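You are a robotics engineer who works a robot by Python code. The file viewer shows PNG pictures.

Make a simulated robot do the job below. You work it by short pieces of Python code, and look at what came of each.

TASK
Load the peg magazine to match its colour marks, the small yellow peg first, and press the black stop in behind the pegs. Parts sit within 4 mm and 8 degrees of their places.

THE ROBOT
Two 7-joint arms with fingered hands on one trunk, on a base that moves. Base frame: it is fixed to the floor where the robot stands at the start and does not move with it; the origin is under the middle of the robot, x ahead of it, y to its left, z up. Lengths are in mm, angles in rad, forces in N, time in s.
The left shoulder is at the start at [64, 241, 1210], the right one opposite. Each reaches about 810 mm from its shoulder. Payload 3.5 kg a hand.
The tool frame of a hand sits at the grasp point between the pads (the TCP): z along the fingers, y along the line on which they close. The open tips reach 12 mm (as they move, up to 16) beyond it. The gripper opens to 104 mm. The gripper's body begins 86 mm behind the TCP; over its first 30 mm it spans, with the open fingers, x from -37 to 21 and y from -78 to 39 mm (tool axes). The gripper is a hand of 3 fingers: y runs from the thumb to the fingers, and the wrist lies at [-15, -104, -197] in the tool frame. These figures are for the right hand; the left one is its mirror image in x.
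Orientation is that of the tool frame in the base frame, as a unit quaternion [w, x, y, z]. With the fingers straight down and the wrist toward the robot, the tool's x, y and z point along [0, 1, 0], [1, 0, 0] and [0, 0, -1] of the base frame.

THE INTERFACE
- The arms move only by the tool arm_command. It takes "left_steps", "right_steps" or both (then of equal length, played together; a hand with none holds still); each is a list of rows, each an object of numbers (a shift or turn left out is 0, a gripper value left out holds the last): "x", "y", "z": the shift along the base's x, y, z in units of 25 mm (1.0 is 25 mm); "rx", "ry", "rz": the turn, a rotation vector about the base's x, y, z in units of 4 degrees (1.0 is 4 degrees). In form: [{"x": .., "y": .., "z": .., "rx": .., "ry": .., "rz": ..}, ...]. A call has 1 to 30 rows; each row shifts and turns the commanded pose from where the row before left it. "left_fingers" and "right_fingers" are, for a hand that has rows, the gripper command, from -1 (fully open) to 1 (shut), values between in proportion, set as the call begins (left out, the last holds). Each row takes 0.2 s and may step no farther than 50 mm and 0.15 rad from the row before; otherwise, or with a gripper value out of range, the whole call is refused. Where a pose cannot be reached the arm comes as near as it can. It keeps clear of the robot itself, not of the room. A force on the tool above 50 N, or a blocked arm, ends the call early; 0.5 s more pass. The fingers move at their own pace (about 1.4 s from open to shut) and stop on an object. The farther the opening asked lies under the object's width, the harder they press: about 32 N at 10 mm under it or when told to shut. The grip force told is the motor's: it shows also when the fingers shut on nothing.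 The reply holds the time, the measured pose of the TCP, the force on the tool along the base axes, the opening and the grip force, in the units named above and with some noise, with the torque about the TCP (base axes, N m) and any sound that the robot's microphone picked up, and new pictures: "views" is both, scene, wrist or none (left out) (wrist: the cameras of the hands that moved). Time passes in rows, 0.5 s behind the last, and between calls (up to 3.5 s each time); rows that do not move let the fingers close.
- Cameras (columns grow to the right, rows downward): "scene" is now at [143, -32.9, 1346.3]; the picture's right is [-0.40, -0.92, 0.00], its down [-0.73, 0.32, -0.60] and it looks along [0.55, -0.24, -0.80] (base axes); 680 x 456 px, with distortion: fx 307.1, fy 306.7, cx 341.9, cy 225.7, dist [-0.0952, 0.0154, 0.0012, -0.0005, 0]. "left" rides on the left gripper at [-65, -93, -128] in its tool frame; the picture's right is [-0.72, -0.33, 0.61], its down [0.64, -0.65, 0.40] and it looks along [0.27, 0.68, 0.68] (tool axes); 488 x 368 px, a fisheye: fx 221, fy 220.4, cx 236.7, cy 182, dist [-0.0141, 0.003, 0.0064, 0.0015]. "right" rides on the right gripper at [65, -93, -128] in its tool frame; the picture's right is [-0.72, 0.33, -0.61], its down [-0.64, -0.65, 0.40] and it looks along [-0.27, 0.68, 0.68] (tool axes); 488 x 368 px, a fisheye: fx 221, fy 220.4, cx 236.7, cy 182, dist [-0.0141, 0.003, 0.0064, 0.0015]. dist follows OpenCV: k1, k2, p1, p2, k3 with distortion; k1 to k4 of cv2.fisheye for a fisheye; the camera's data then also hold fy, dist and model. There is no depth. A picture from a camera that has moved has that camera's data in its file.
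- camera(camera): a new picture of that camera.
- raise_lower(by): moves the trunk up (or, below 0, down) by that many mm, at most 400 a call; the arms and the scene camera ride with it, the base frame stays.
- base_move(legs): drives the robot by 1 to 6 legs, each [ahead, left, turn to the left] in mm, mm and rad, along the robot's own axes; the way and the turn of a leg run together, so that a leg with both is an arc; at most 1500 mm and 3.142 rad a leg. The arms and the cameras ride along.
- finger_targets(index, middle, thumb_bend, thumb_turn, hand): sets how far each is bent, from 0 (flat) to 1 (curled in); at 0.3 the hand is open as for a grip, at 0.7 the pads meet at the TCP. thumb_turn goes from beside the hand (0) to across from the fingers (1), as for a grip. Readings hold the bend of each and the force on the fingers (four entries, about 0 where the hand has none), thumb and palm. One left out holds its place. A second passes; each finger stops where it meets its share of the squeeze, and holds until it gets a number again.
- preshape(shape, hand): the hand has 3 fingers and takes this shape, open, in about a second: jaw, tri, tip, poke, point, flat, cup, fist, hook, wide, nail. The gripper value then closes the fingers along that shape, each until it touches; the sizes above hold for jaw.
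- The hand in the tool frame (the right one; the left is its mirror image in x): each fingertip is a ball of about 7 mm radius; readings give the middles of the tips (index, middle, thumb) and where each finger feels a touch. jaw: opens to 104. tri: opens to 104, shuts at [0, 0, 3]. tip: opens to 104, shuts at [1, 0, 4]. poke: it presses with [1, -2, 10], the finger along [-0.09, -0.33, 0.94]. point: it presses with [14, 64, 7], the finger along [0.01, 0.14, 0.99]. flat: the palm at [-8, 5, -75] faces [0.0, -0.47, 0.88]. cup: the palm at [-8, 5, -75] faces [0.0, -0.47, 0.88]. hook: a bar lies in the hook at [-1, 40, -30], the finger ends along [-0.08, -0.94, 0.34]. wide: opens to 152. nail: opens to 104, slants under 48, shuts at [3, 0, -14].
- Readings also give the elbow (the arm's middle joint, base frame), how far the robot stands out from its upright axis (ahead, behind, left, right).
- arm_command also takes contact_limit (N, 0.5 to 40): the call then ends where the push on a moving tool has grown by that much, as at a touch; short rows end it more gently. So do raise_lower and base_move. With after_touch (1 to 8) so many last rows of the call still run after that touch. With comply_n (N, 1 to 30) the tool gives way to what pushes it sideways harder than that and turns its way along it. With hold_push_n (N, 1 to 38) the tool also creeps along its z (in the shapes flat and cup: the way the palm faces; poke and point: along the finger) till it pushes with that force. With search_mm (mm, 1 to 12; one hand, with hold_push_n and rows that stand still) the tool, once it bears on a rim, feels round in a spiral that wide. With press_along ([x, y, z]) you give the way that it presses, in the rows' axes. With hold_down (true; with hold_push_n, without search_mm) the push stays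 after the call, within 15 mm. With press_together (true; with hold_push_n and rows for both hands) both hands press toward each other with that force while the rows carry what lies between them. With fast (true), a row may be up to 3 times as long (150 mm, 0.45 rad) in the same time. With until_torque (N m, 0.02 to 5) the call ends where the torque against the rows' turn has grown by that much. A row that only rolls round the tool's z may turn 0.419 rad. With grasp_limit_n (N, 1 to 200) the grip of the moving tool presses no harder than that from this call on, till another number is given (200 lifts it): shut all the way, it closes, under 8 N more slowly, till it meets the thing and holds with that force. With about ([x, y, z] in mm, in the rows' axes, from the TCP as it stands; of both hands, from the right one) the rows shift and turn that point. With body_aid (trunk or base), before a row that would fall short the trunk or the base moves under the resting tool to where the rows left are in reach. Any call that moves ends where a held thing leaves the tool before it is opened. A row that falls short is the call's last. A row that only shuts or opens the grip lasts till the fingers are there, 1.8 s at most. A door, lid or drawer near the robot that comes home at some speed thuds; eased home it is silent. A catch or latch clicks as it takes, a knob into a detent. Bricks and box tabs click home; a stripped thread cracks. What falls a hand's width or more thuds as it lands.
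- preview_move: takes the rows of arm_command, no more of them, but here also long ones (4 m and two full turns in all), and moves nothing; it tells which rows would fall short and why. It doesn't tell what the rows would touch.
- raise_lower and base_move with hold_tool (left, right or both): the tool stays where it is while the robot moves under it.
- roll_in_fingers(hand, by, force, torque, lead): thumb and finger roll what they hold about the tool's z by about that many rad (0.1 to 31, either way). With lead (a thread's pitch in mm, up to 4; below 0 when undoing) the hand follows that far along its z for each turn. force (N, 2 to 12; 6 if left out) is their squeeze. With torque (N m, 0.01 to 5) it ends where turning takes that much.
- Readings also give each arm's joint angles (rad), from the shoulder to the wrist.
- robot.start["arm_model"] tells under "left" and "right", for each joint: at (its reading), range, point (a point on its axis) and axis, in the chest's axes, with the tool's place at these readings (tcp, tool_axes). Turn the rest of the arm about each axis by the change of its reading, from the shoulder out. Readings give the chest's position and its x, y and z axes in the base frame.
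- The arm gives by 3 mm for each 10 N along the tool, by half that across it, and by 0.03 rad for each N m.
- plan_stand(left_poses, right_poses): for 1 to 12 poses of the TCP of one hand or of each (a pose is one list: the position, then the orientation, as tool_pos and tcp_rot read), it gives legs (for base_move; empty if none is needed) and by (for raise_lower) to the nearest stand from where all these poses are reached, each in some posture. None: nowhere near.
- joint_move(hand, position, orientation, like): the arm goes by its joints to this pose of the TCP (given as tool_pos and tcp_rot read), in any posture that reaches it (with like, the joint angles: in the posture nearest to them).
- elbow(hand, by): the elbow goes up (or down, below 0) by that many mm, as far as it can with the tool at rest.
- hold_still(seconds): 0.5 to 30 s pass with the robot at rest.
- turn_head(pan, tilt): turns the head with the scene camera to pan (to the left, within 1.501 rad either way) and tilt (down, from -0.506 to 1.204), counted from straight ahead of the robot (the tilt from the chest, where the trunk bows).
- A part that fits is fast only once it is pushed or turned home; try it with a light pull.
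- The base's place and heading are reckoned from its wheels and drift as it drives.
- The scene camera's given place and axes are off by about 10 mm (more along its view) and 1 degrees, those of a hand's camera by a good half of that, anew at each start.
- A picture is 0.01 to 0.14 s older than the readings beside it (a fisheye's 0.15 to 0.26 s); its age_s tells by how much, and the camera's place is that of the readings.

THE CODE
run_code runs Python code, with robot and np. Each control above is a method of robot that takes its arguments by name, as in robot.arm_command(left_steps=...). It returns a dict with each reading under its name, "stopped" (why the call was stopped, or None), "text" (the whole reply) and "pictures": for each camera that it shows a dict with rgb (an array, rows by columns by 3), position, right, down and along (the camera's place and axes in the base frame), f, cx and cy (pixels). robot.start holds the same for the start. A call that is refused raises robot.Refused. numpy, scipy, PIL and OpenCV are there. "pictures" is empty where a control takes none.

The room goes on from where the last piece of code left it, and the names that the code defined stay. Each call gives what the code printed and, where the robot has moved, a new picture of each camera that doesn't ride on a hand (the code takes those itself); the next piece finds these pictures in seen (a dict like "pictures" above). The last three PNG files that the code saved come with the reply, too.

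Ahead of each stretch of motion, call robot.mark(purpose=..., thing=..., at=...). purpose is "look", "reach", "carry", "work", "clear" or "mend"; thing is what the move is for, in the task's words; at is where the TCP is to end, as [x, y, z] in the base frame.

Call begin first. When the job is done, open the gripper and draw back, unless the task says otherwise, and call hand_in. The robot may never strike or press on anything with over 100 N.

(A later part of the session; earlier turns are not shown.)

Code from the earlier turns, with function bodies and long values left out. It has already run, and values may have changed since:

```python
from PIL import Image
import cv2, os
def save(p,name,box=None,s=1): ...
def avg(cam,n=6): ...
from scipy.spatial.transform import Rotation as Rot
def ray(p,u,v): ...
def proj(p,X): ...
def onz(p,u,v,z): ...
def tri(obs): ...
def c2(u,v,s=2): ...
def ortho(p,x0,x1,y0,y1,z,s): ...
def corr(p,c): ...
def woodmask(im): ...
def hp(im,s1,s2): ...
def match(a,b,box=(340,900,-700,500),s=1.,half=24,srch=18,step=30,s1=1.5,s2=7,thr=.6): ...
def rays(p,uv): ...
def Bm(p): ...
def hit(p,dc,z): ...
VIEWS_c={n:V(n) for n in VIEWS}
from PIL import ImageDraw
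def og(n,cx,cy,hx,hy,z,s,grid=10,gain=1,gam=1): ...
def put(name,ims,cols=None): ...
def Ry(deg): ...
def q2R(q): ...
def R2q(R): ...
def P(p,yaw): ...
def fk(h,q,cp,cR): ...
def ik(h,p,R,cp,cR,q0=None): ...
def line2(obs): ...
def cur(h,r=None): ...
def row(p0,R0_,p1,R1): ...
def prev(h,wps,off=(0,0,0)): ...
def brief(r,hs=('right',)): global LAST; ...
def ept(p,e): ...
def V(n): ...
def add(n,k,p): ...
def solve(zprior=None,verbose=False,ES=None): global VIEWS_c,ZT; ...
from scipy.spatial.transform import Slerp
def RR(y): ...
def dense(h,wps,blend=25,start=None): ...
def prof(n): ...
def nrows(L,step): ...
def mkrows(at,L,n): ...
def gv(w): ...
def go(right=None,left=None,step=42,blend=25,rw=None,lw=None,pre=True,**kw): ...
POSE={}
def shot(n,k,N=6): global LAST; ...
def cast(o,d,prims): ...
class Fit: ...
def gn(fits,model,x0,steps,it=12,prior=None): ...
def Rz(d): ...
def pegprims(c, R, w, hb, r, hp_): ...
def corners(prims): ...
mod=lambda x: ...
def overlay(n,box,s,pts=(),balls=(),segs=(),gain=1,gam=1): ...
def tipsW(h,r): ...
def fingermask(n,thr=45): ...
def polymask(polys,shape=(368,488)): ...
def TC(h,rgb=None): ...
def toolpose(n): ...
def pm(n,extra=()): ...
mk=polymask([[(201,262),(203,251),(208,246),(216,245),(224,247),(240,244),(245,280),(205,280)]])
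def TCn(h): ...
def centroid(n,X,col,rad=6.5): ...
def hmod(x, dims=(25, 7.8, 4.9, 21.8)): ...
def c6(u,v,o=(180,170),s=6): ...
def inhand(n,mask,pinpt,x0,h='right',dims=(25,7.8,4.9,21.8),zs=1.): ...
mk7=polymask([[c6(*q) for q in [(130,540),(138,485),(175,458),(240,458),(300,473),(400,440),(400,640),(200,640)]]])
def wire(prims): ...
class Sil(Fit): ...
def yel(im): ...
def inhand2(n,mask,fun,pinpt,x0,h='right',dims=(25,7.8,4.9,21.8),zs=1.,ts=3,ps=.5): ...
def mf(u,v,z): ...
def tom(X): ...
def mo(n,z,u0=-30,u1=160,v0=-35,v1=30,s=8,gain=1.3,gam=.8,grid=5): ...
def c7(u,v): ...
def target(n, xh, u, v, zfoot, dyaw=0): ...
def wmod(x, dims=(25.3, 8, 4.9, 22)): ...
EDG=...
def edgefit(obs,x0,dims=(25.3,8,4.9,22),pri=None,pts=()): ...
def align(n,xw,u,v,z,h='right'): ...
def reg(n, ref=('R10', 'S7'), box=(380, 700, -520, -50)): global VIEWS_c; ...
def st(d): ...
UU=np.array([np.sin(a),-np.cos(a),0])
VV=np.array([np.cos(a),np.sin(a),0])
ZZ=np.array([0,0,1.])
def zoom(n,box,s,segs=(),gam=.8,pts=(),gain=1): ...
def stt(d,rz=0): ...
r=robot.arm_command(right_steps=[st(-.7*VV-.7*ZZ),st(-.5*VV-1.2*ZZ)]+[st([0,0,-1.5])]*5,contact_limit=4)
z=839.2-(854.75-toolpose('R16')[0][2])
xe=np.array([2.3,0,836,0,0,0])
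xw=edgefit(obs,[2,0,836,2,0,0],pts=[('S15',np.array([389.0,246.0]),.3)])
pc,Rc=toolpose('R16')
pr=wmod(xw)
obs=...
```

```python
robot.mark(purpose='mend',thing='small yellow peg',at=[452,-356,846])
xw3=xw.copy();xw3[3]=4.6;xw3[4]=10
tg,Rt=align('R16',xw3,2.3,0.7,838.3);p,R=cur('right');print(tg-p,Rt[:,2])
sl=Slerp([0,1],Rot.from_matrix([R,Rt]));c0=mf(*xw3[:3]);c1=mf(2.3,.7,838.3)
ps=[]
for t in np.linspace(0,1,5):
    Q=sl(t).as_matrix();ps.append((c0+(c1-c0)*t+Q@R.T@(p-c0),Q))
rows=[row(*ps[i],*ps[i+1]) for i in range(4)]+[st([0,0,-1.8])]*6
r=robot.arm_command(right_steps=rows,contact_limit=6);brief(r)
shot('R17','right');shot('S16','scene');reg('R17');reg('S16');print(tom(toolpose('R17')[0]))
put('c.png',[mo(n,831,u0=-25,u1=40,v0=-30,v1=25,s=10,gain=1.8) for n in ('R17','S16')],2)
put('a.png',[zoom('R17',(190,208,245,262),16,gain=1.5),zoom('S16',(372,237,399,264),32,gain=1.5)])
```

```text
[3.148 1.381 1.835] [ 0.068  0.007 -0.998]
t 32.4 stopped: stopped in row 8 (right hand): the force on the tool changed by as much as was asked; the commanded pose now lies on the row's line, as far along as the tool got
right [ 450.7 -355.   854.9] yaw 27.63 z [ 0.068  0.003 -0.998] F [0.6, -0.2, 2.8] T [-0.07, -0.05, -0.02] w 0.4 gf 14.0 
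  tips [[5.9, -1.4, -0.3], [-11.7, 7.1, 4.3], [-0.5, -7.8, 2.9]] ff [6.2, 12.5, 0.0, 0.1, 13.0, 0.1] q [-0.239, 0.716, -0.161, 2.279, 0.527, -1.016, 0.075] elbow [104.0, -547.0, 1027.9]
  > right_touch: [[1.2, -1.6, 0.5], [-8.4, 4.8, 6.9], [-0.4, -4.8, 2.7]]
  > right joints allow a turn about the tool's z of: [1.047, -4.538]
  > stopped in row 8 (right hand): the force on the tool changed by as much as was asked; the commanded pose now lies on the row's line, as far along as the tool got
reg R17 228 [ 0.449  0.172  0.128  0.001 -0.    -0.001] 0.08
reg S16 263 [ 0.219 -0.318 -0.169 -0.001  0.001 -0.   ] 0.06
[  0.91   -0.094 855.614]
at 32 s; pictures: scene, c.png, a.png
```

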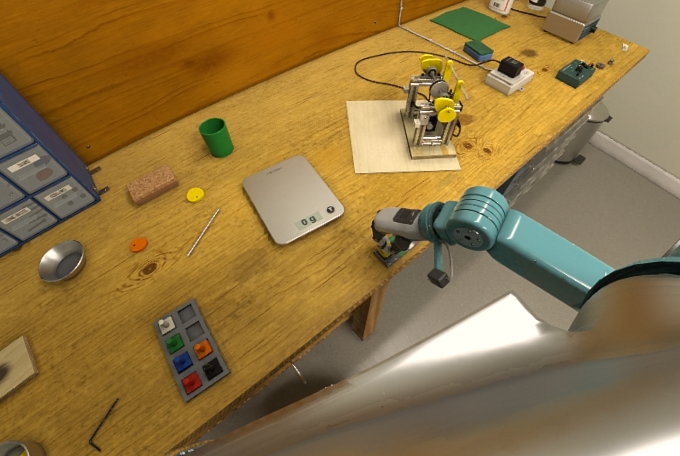

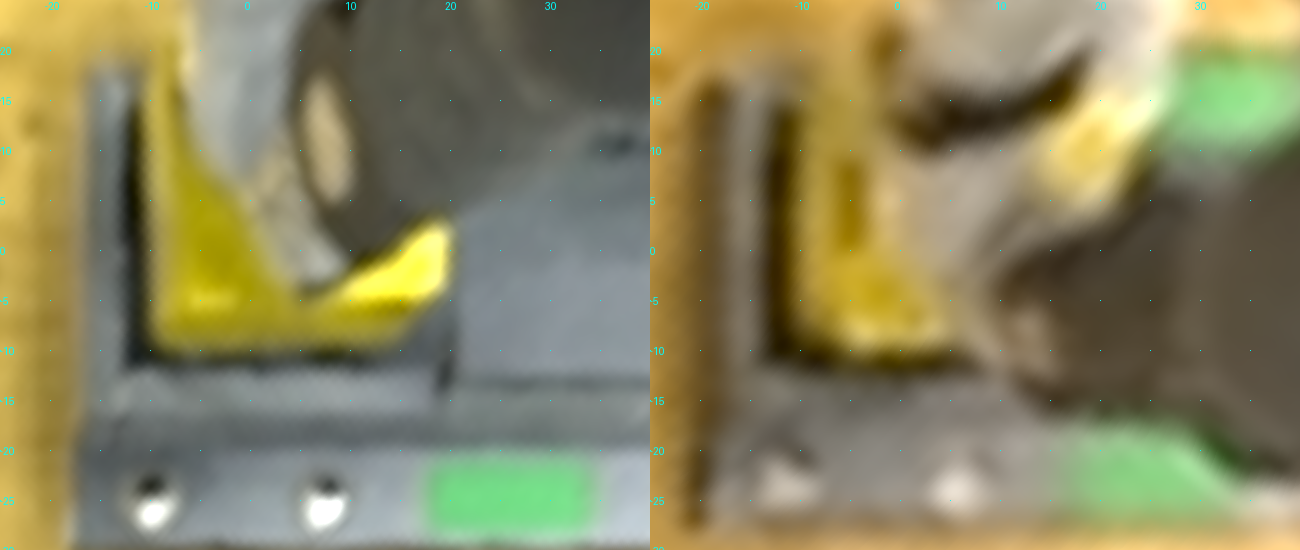

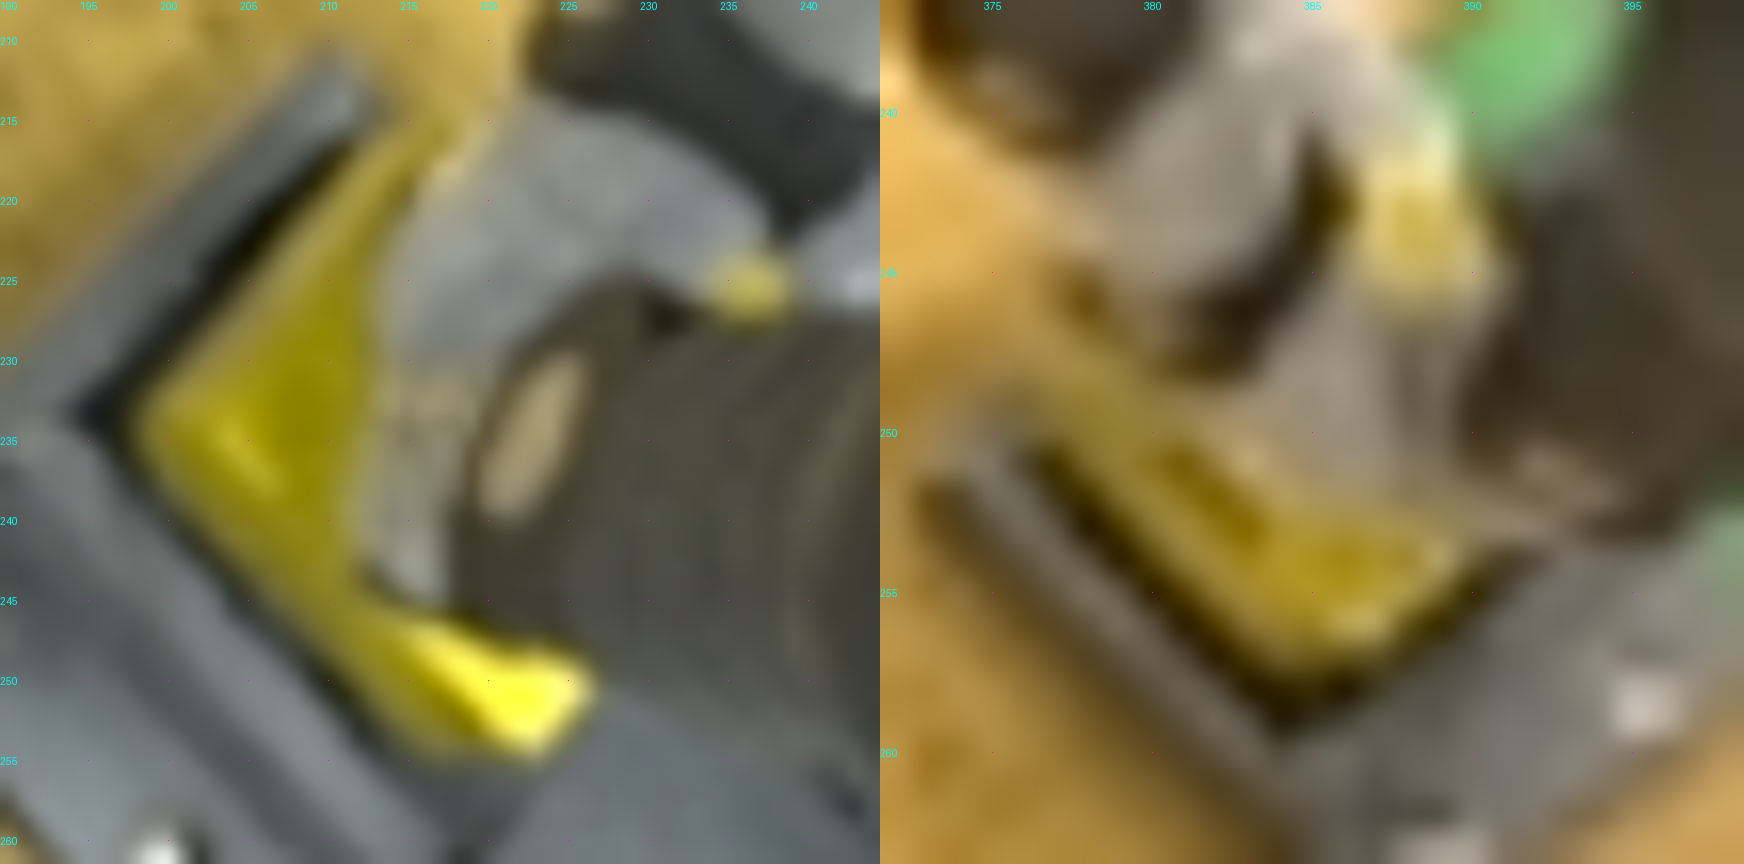

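```python
def modr(x):
    c=x[:3];R=Rz(x[3]);return [('box',c-R[:,2]*x[6]/2,R,np.array([x[4]/2,x[5]/2,x[6]/2])),('cyl',c+R[:,2]*x[8]/2,R,np.array([x[7],x[8]/2]))]
for vs,x0 in (((('R2',None),),[680.5,-517.5,831,-21.5]),((('R5',None),('R6',mk),('R7',mk7)),[773.7,-536.3,831,-21.5])):
    x=np.array(x0+[25,25,8,4.9,22.])
    if vs[0][0]=='R2': x[:3]=onz(V('R2'),*proj(VIEWS_c['R2'],[[680.5,-517.5,831]])[0],831);x[:3]=onz(V('R2'),206.3,215.3,831)
    for _ in range(3):
        fs=[Fit(n,corners(modr(x)),pad=3,mask=m) for n,m in vs];x,e=gn(fs,modr,x,[.3,.3,.3*(len(vs)>1),1,.3,.3,.3,.2,.3])
    print(x,e)
TRAY={}
for c,(a,b) in dict(w=(495,85),g=(456,78),b=(417,70),r=(378,62),o=(424,30)).items():
    x=np.array([a,b,830.5,10.5,25,25,8,4.9,22.])
    for _ in range(3):
        fs=[Fit(n,corners(modr(x)),pad=2) for n in ('S2','S4','S7','L0','S0')];x,e=gn(fs,modr,x,[.3,.3,.3,1,.3,.3,0,.2,.3])
    print(c,x,e);TRAY[c]=x
import matplotlib
```

```text
[ 678.775 -516.963  831.     -21.432   24.519   24.878    7.772    4.8
   22.346] 12.811215284739811
[ 773.843 -536.75   831.136  -21.135   24.778   25.01     7.403    5.037
   20.828] 10.965961383096417
w [492.73   86.92  830.755  10.735  25.874  24.737   8.      5.609  20.888] 11.16016070990025
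g [453.534  79.618 831.354  10.969  26.831  28.174   8.      5.888  18.824] 6.96920494678685
b [414.086  71.408 832.984  11.104  26.318  28.044   8.      5.258  20.853] 7.209750562893944
r [375.028  62.081 833.777  11.471  23.185  25.316   8.      5.676  16.964] 7.563734052997124
o [421.88   32.113 833.276  12.964  22.18   24.872   8.      5.704  17.721] 9.066451646747051
Traceback (most recent call last):
  File "code50", line 16, in <module>
    import matplotlib
ModuleNotFoundError: No module named 'matplotlib'
at 32 s; pictures: none, as the robot has not moved
```

```python
def profile(n,u0,u1,z,vs,ch=2):
    p=V(n);o=[]
    for v in vs:
        X=np.array([mf(u,v,z) for u in np.linspace(u0,u1,9)]);uv=proj(p,X).astype(np.float32)
        o.append(cv2.remap(p['rgb'].astype(np.float32),uv[None,:,0],uv[None,:,1],cv2.INTER_CUBIC)[0].mean(0))
    return np.array(o)
vs=np.arange(-20,22,.25);im=Image.new('RGB',(1300,900),'white');d=ImageDraw.Draw(im)
for v in range(-20,22): d.line([((v+20)*30,0),((v+20)*30,900)],fill=(220,220,220));d.text(((v+20)*30,0),str(v),fill=0)
for i,(n,u0,u1) in enumerate([('R10',-9,-5),('R1',-6,10),('S7',-6,10),('S4',-6,10),('R17',-8,-3),('R11',-8,-3)]):
    pf=profile(n,u0,u1,831,vs);col=['red','green','blue','purple','black','orange'][i]
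    d.line([((v+20)*30,200+i*135-q[1]*1.3) for v,q in zip(vs,pf)],fill=col);d.text((5,100+i*135),n,fill=col)
im.save('a.png')
```

```text
at 32 s; pictures: a.png
```

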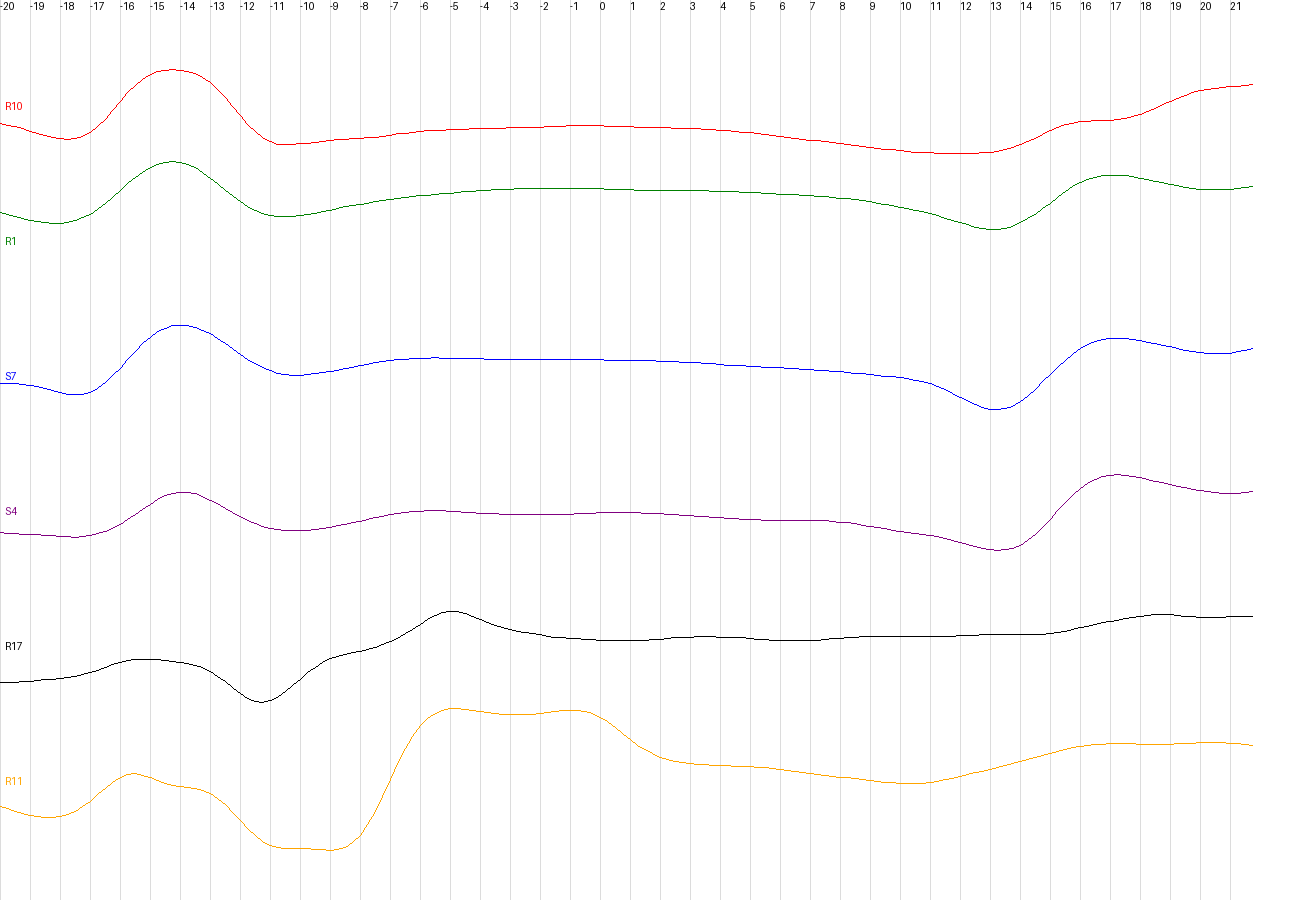

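```python
BAY=(2.5,1.25)
robot.mark(purpose='carry',thing='small yellow peg',at=[450,-355,846])
r=robot.arm_command(right_steps=[stt(-1.1*VV+1.0*ZZ,-1.7),{}]+[st([0,0,-1.8])]*7,contact_limit=6);brief(r)
shot('R18','right');shot('S17','scene');reg('R18');reg('S17');print(tom(toolpose('R18')[0]))
put('c.png',[mo(n,831,u0=-25,u1=40,v0=-30,v1=25,s=10,gain=1.8) for n in ('R18','S17')],2)
```

```text
t 34.6 stopped: stopped in row 8 (right hand): the force on the tool changed by as much as was asked; the commanded pose now lies on the row's line, as far along as the tool got
right [ 449.  -354.8  848.3] yaw 26.30 z [ 0.068 -0.    -0.998] F [0.9, 0.2, 2.1] T [-0.04, 0.03, 0.01] w 0.8 gf 13.8 
  tips [[5.9, -1.4, -0.3], [-11.7, 7.1, 4.3], [-0.5, -7.8, 2.9]] ff [6.9, 12.2, 0.1, 0.1, 12.2, 0.1] q [-0.253, 0.693, -0.162, 2.274, 0.487, -1.009, 0.091] elbow [101.5, -546.4, 1023.3]
  > right_touch: [[1.0, -1.0, -0.4], [-7.0, 4.9, 3.9], [-0.9, -2.5, 2.6]]
  > right joints allow a turn about the tool's z of: [1.047, -4.538]
  > stopped in row 8 (right hand): the force on the tool changed by as much as was asked; the commanded pose now lies on the row's line, as far along as the tool got
reg R18 227 [-0.128  0.899 -0.633  0.001 -0.001 -0.001] 0.09
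reg S17 264 [ 0.244 -0.401 -0.271 -0.001  0.001 -0.   ] 0.06
[  0.59   -1.502 849.625]
at 35 s; pictures: scene, c.png
```

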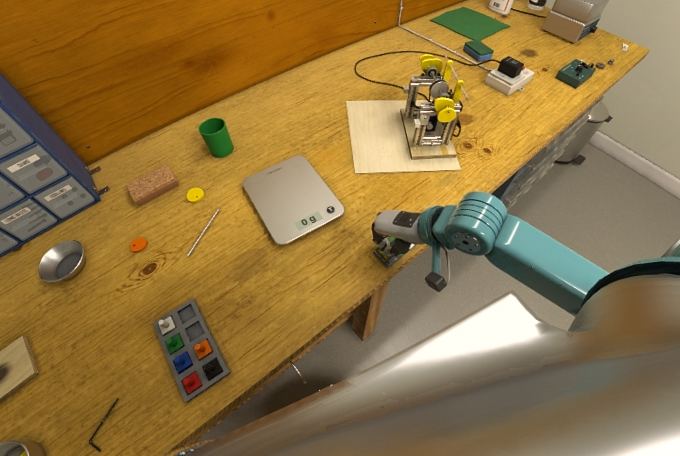

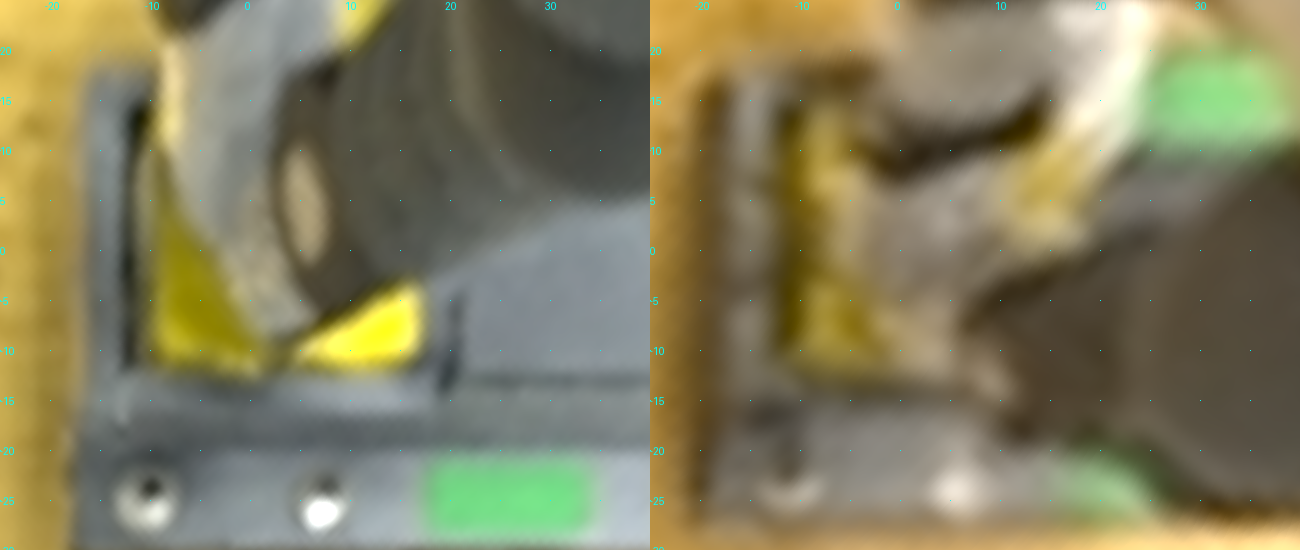

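```python
robot.mark(purpose='work',thing='small yellow peg',at=[float(a) for a in cur('right')[0]+131*UU])
rows=[st(2.5*UU+.3*ZZ)]+[st(5*UU)]*25+[st(2.5*UU)]*3
print(robot.preview_move(right_steps=rows)['text'])
r=robot.arm_command(right_steps=rows,contact_limit=7,comply_n=2.5);brief(r)
shot('R19','right');shot('S18','scene');reg('R19',box=(420,750,-600,-150));reg('S18');print(tom(toolpose('R19')[0]),tom(cur('right')[0]))
put('c.png',[mo(n,835,u0=-25,u1=165,v0=-30,v1=35,s=7,gain=1.5) for n in ('R19','S18')],1)
```

```text
every row is in reach
right fingertips at the last pose, as now bent (base frame): [[477.0, -482.0, 849.0], [493.0, -492.0, 846.0], [474.0, -489.0, 846.0]]
t 36.3 stopped: stopped in row 7 (right hand): the force on the tool changed by as much as was asked; the commanded pose now lies on the row's line, as far along as the tool got
right [ 451.7 -372.9  850.6] yaw 26.38 z [ 0.066  0.011 -0.998] F [0.4, 1.3, 0.8] T [-0.01, -0.09, 0.02] w 0.0 gf 14.0 
  tips [[7.2, -0.1, 1.1], [-10.6, 10.4, 5.1], [1.4, -5.9, 2.1]] ff [0.0, 10.7, 0.0, 0.0, 12.9, 0.0] q [-0.272, 0.752, -0.117, 2.248, 0.574, -0.958, 0.068] elbow [102.4, -559.3, 1035.9]
  > right_touch: [-, [-8.6, 7.1, 4.2], [1.3, -0.8, 1.3]]
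  > right joints allow a turn about the tool's z of: [1.222, -4.363]
  > stopped in row 7 (right hand): the force on the tool changed by as much as was asked; the commanded pose now lies on the row's line, as far along as the tool got
reg R19 119 [-0.871  0.081  1.288  0.001 -0.003 -0.003] 0.12
reg S18 263 [ 0.327 -0.482 -0.081 -0.001  0.001 -0.   ] 0.06
[ 18.91   -2.536 850.651] [ 17.046  -3.56  850.6  ]
at 36 s; pictures: scene, c.png
```

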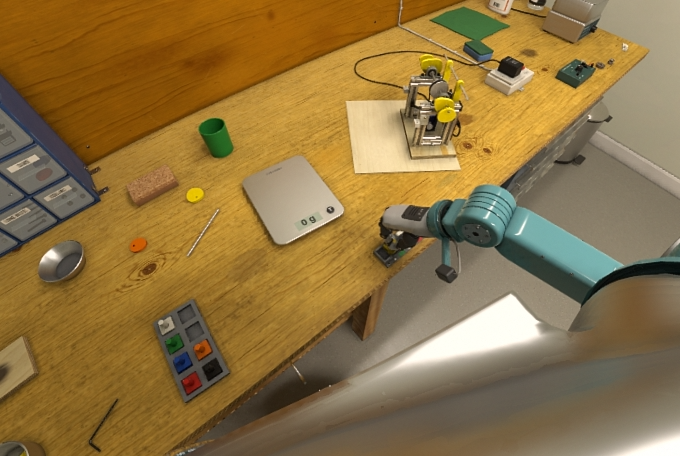

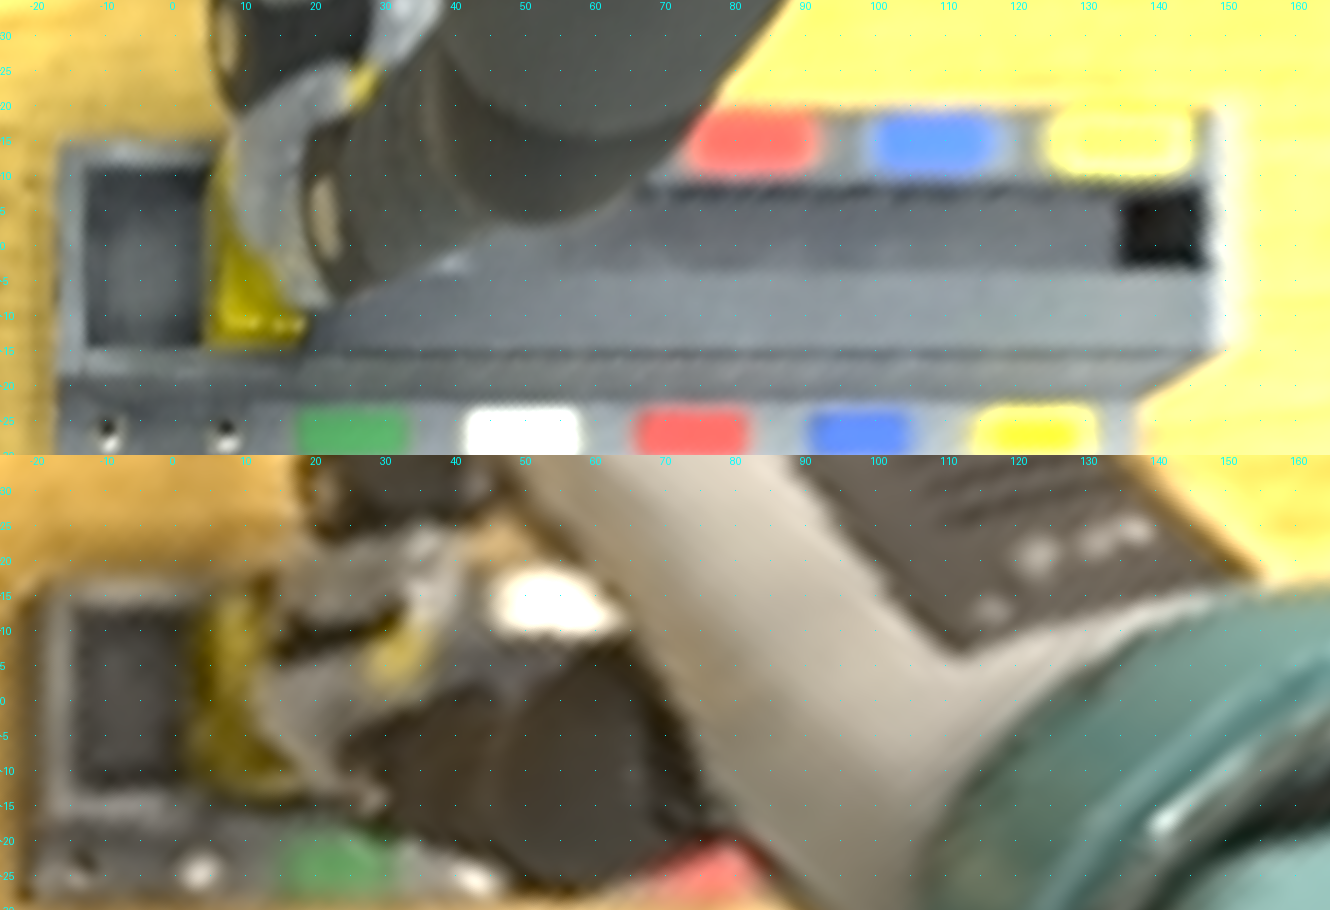

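```python
put('a.png',[zoom('R19',(185,205,245,262),15,gain=1.6),zoom('S18',(373,233,403,262),30,gain=1.6)[:855]])
put('c.png',[mo(n,831,u0=-20,u1=45,v0=-25,v1=30,s=9,gain=1.8) for n in ('R18','R19','S17','S18')],2)
```

```text
at 36 s; pictures: a.png, c.png
```

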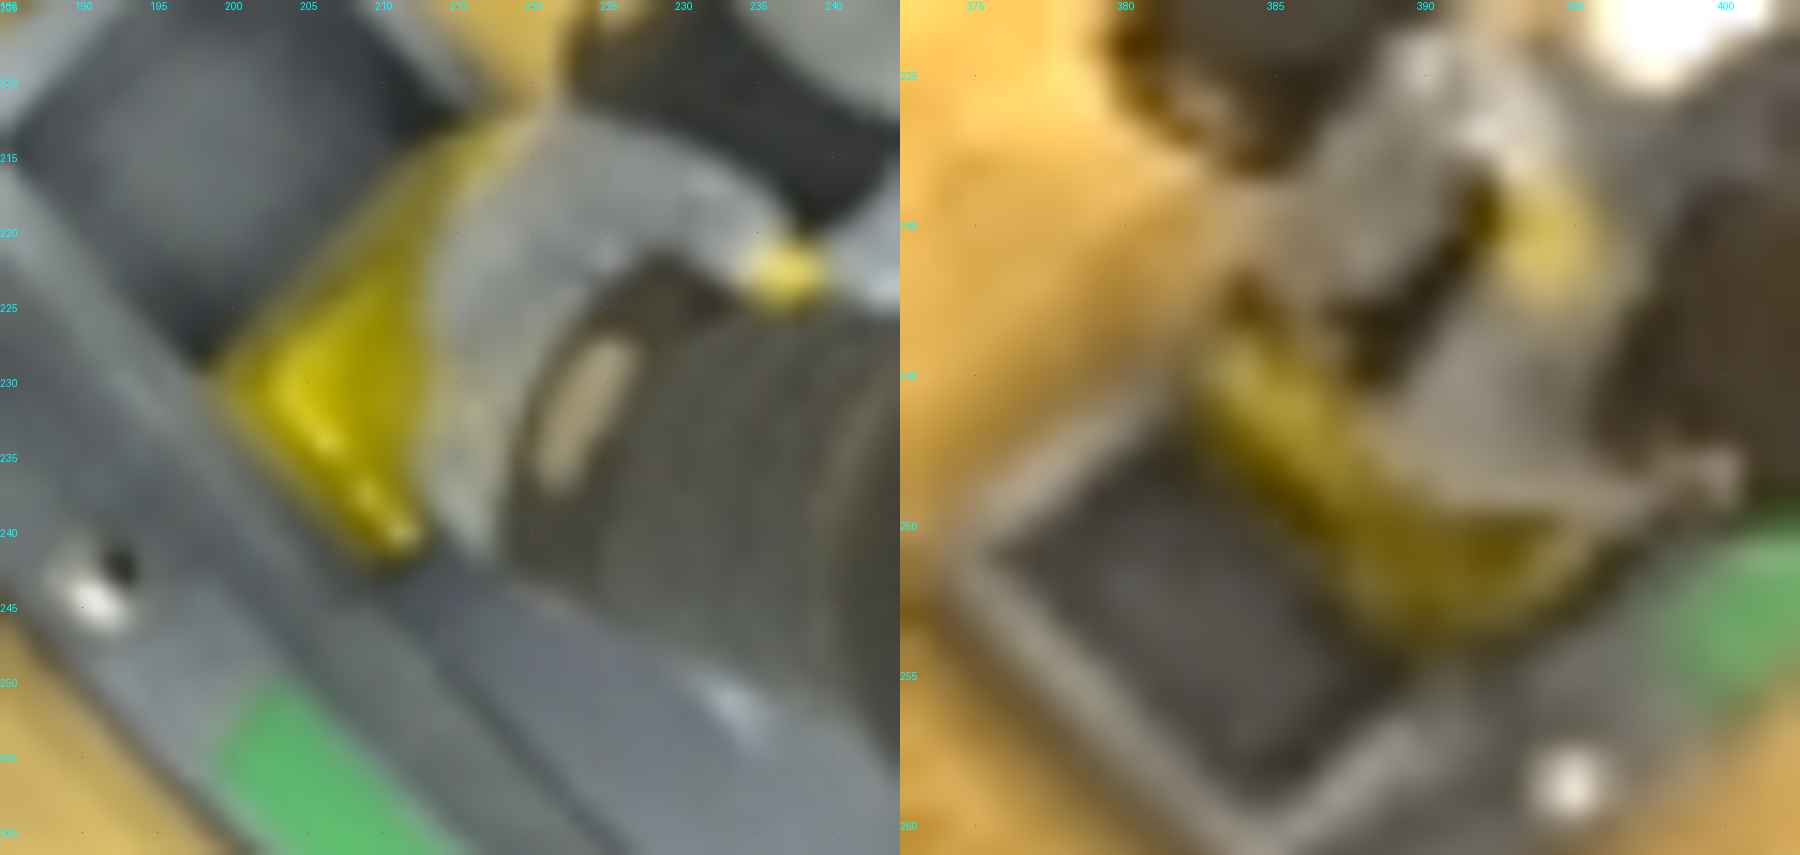

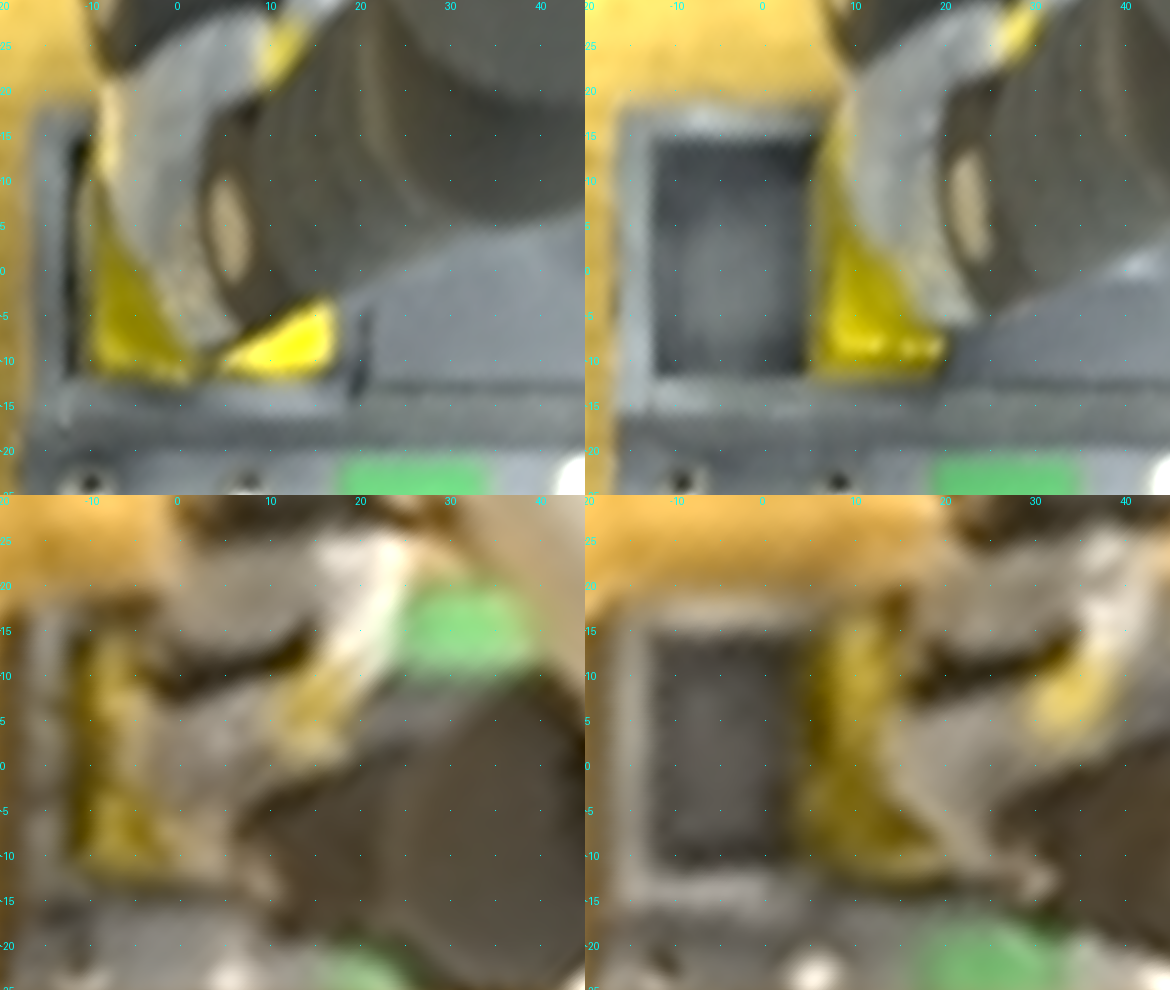

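```python
rows=[st(1*UU-1.5*ZZ+.8*VV)]+[st(3*UU)]+[st(5*UU)]*22+[st(2.5*UU)]*3
r=robot.arm_command(right_steps=rows,contact_limit=8);brief(r)
shot('R20','right');shot('S19','scene');reg('R20',box=(420,750,-600,-150));reg('S19');print(tom(toolpose('R20')[0]),tom(cur('right')[0]))
put('c.png',[mo(n,835,u0=-25,u1=165,v0=-30,v1=35,s=7,gain=1.5) for n in ('R20','S19')],1)
```

```text
t 37.5 stopped: stopped in row 3 (right hand): the force on the tool changed by as much as was asked; the commanded pose now lies on the row's line, as far along as the tool got
right [ 452.1 -372.5  850.3] yaw 26.38 z [ 0.066  0.011 -0.998] F [-2.6, 0.8, 3.0] T [0.0, -0.01, 0.03] w 0.0 gf 14.4 
  tips [[5.4, -0.9, 1.2], [-10.6, 10.4, 5.1], [-0.2, -5.5, 1.8]] ff [0.0, 12.3, 0.0, 0.1, 13.8, 0.0] q [-0.271, 0.752, -0.119, 2.243, 0.574, -0.958, 0.068] elbow [100.6, -559.3, 1037.3]
  > right_touch: [-, [-7.9, 6.6, 5.0], [-0.8, -1.1, 1.7]]
  > right joints allow a turn about the tool's z of: [1.222, -4.363]
  > stopped in row 3 (right hand): the force on the tool changed by as much as was asked; the commanded pose now lies on the row's line, as far along as the tool got
reg R20 118 [-0.475  0.679  1.13   0.002 -0.004 -0.   ] 0.13
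reg S19 264 [ 0.353 -0.466 -0.208 -0.001  0.001 -0.   ] 0.06
[ 19.03  -2.25 850.39] [ 16.756  -3.075 850.3  ]
at 38 s; pictures: scene, c.png
```

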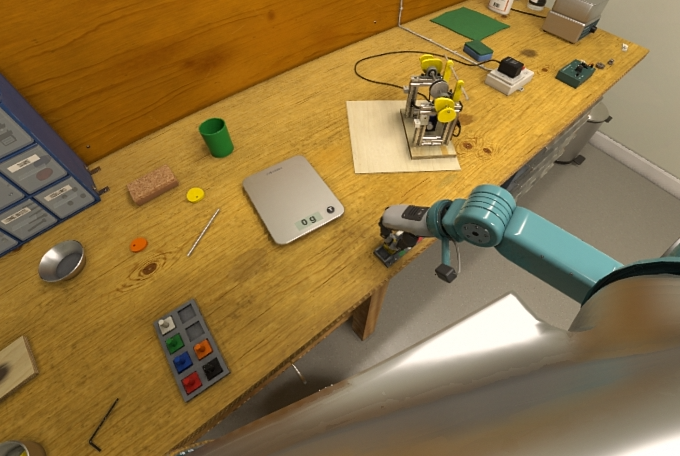

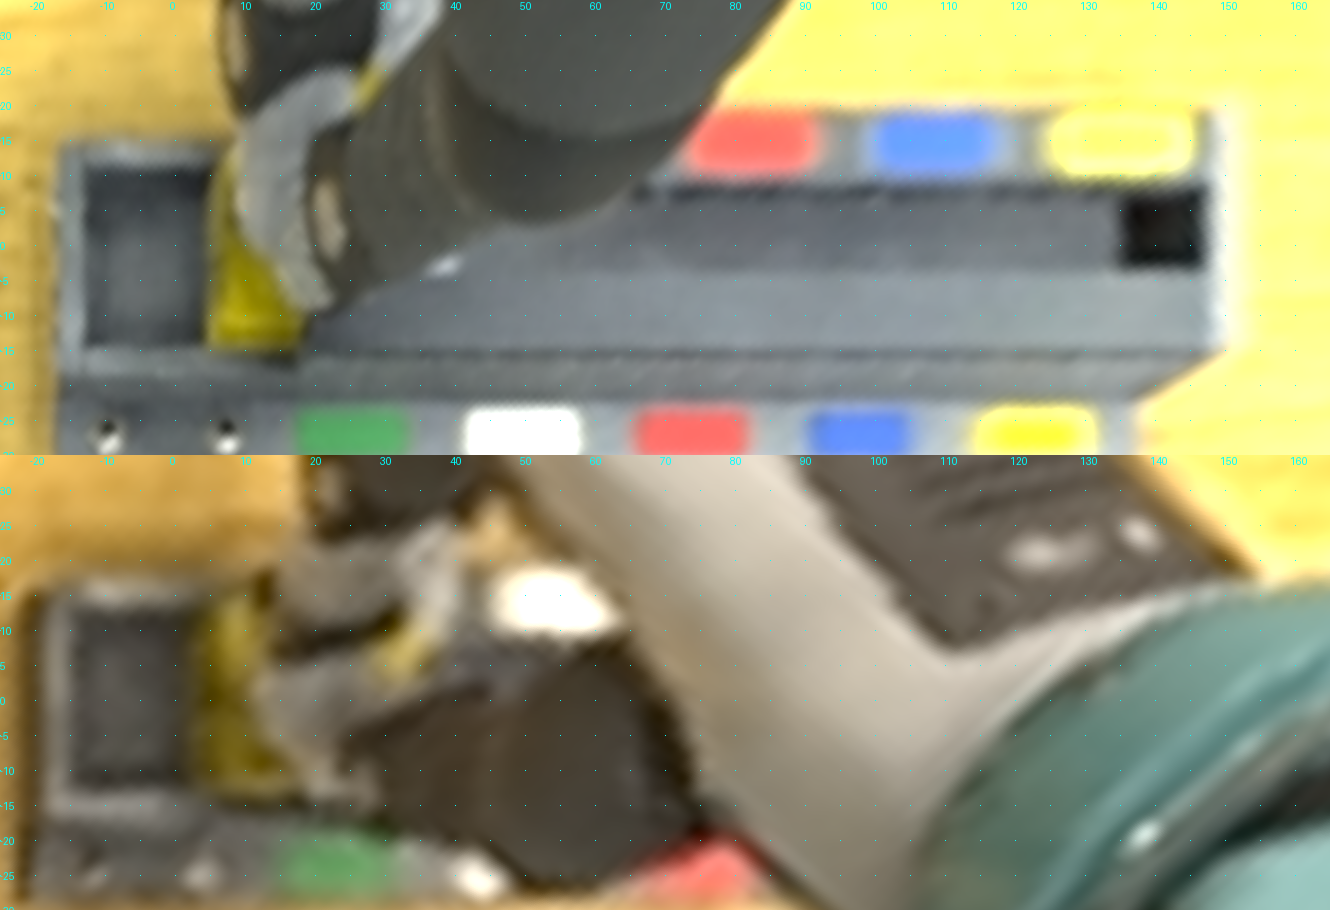

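```python
obs=[('R19','nt',[(203.3,231.3),(211.3,240.2)],.5),('R19','lb',[(199.3,228.3),(211,215.3)],.4),('R19','lt',[(203.8,227.8),(212,219.6)],.6),('R19','lfv',[(213,213.7),(218,212.2)],.5),
('S18','lb',[(382.5,248),(388,253.8)],.6),('S18','nt',[(392.5,253),(395.3,250.7)],.6),('S18','lt',[(384,245),(388,249)],.7)]
EDG['lfv']=((-1,1,-1),(-1,1,1))
xw=edgefit(obs,[18,1,833,0,0,0],dims=(25.4,7.8,4.9,22),pts=[('S18',np.array([393.7,240.3]),.4)])
pr=wmod(xw,(25.4,7.8,4.9,22));print(np.array([tom(c) for c in corners(pr[:1])]))
put('a.png',[zoom('R19',(185,205,245,262),15,wire(pr),gain=1.6),zoom('S18',(373,233,403,262),30,wire(pr),gain=1.6)[:855]])
put('b.png',[zoom('R20',(185,205,245,262),15,gain=1.6),zoom('R18',(185,205,245,262),15,gain=1.6)])
put('c.png',[mo(n,835,u0=0,u1=50,v0=-25,v1=25,s=10,gain=2.2,gam=1.2) for n in ('R10','R11','R12','R17','R1','S7')],3)
```

```text
[ 18.854   0.487 834.803  -0.357  -0.177   6.896] sd [0.448 1.331 1.725 1.108 2.659 2.002] res [ 0.6 -1.2 -0.2 -0.5 -0.2  0.9 -0.   0.6 -0.8 -1.3  0.4  0.1  1.1  1.
  0.2 -0.6]
[[  5.233 -12.155 828.633]
 [  6.17  -12.131 836.377]
 [  5.386  13.244 828.536]
 [  6.322  13.268 836.279]
 [ 30.449 -12.318 825.584]
 [ 31.386 -12.294 833.327]
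 [ 30.602  13.081 825.486]
 [ 31.538  13.105 833.23 ]]
at 38 s; pictures: a.png, b.png, c.png
```

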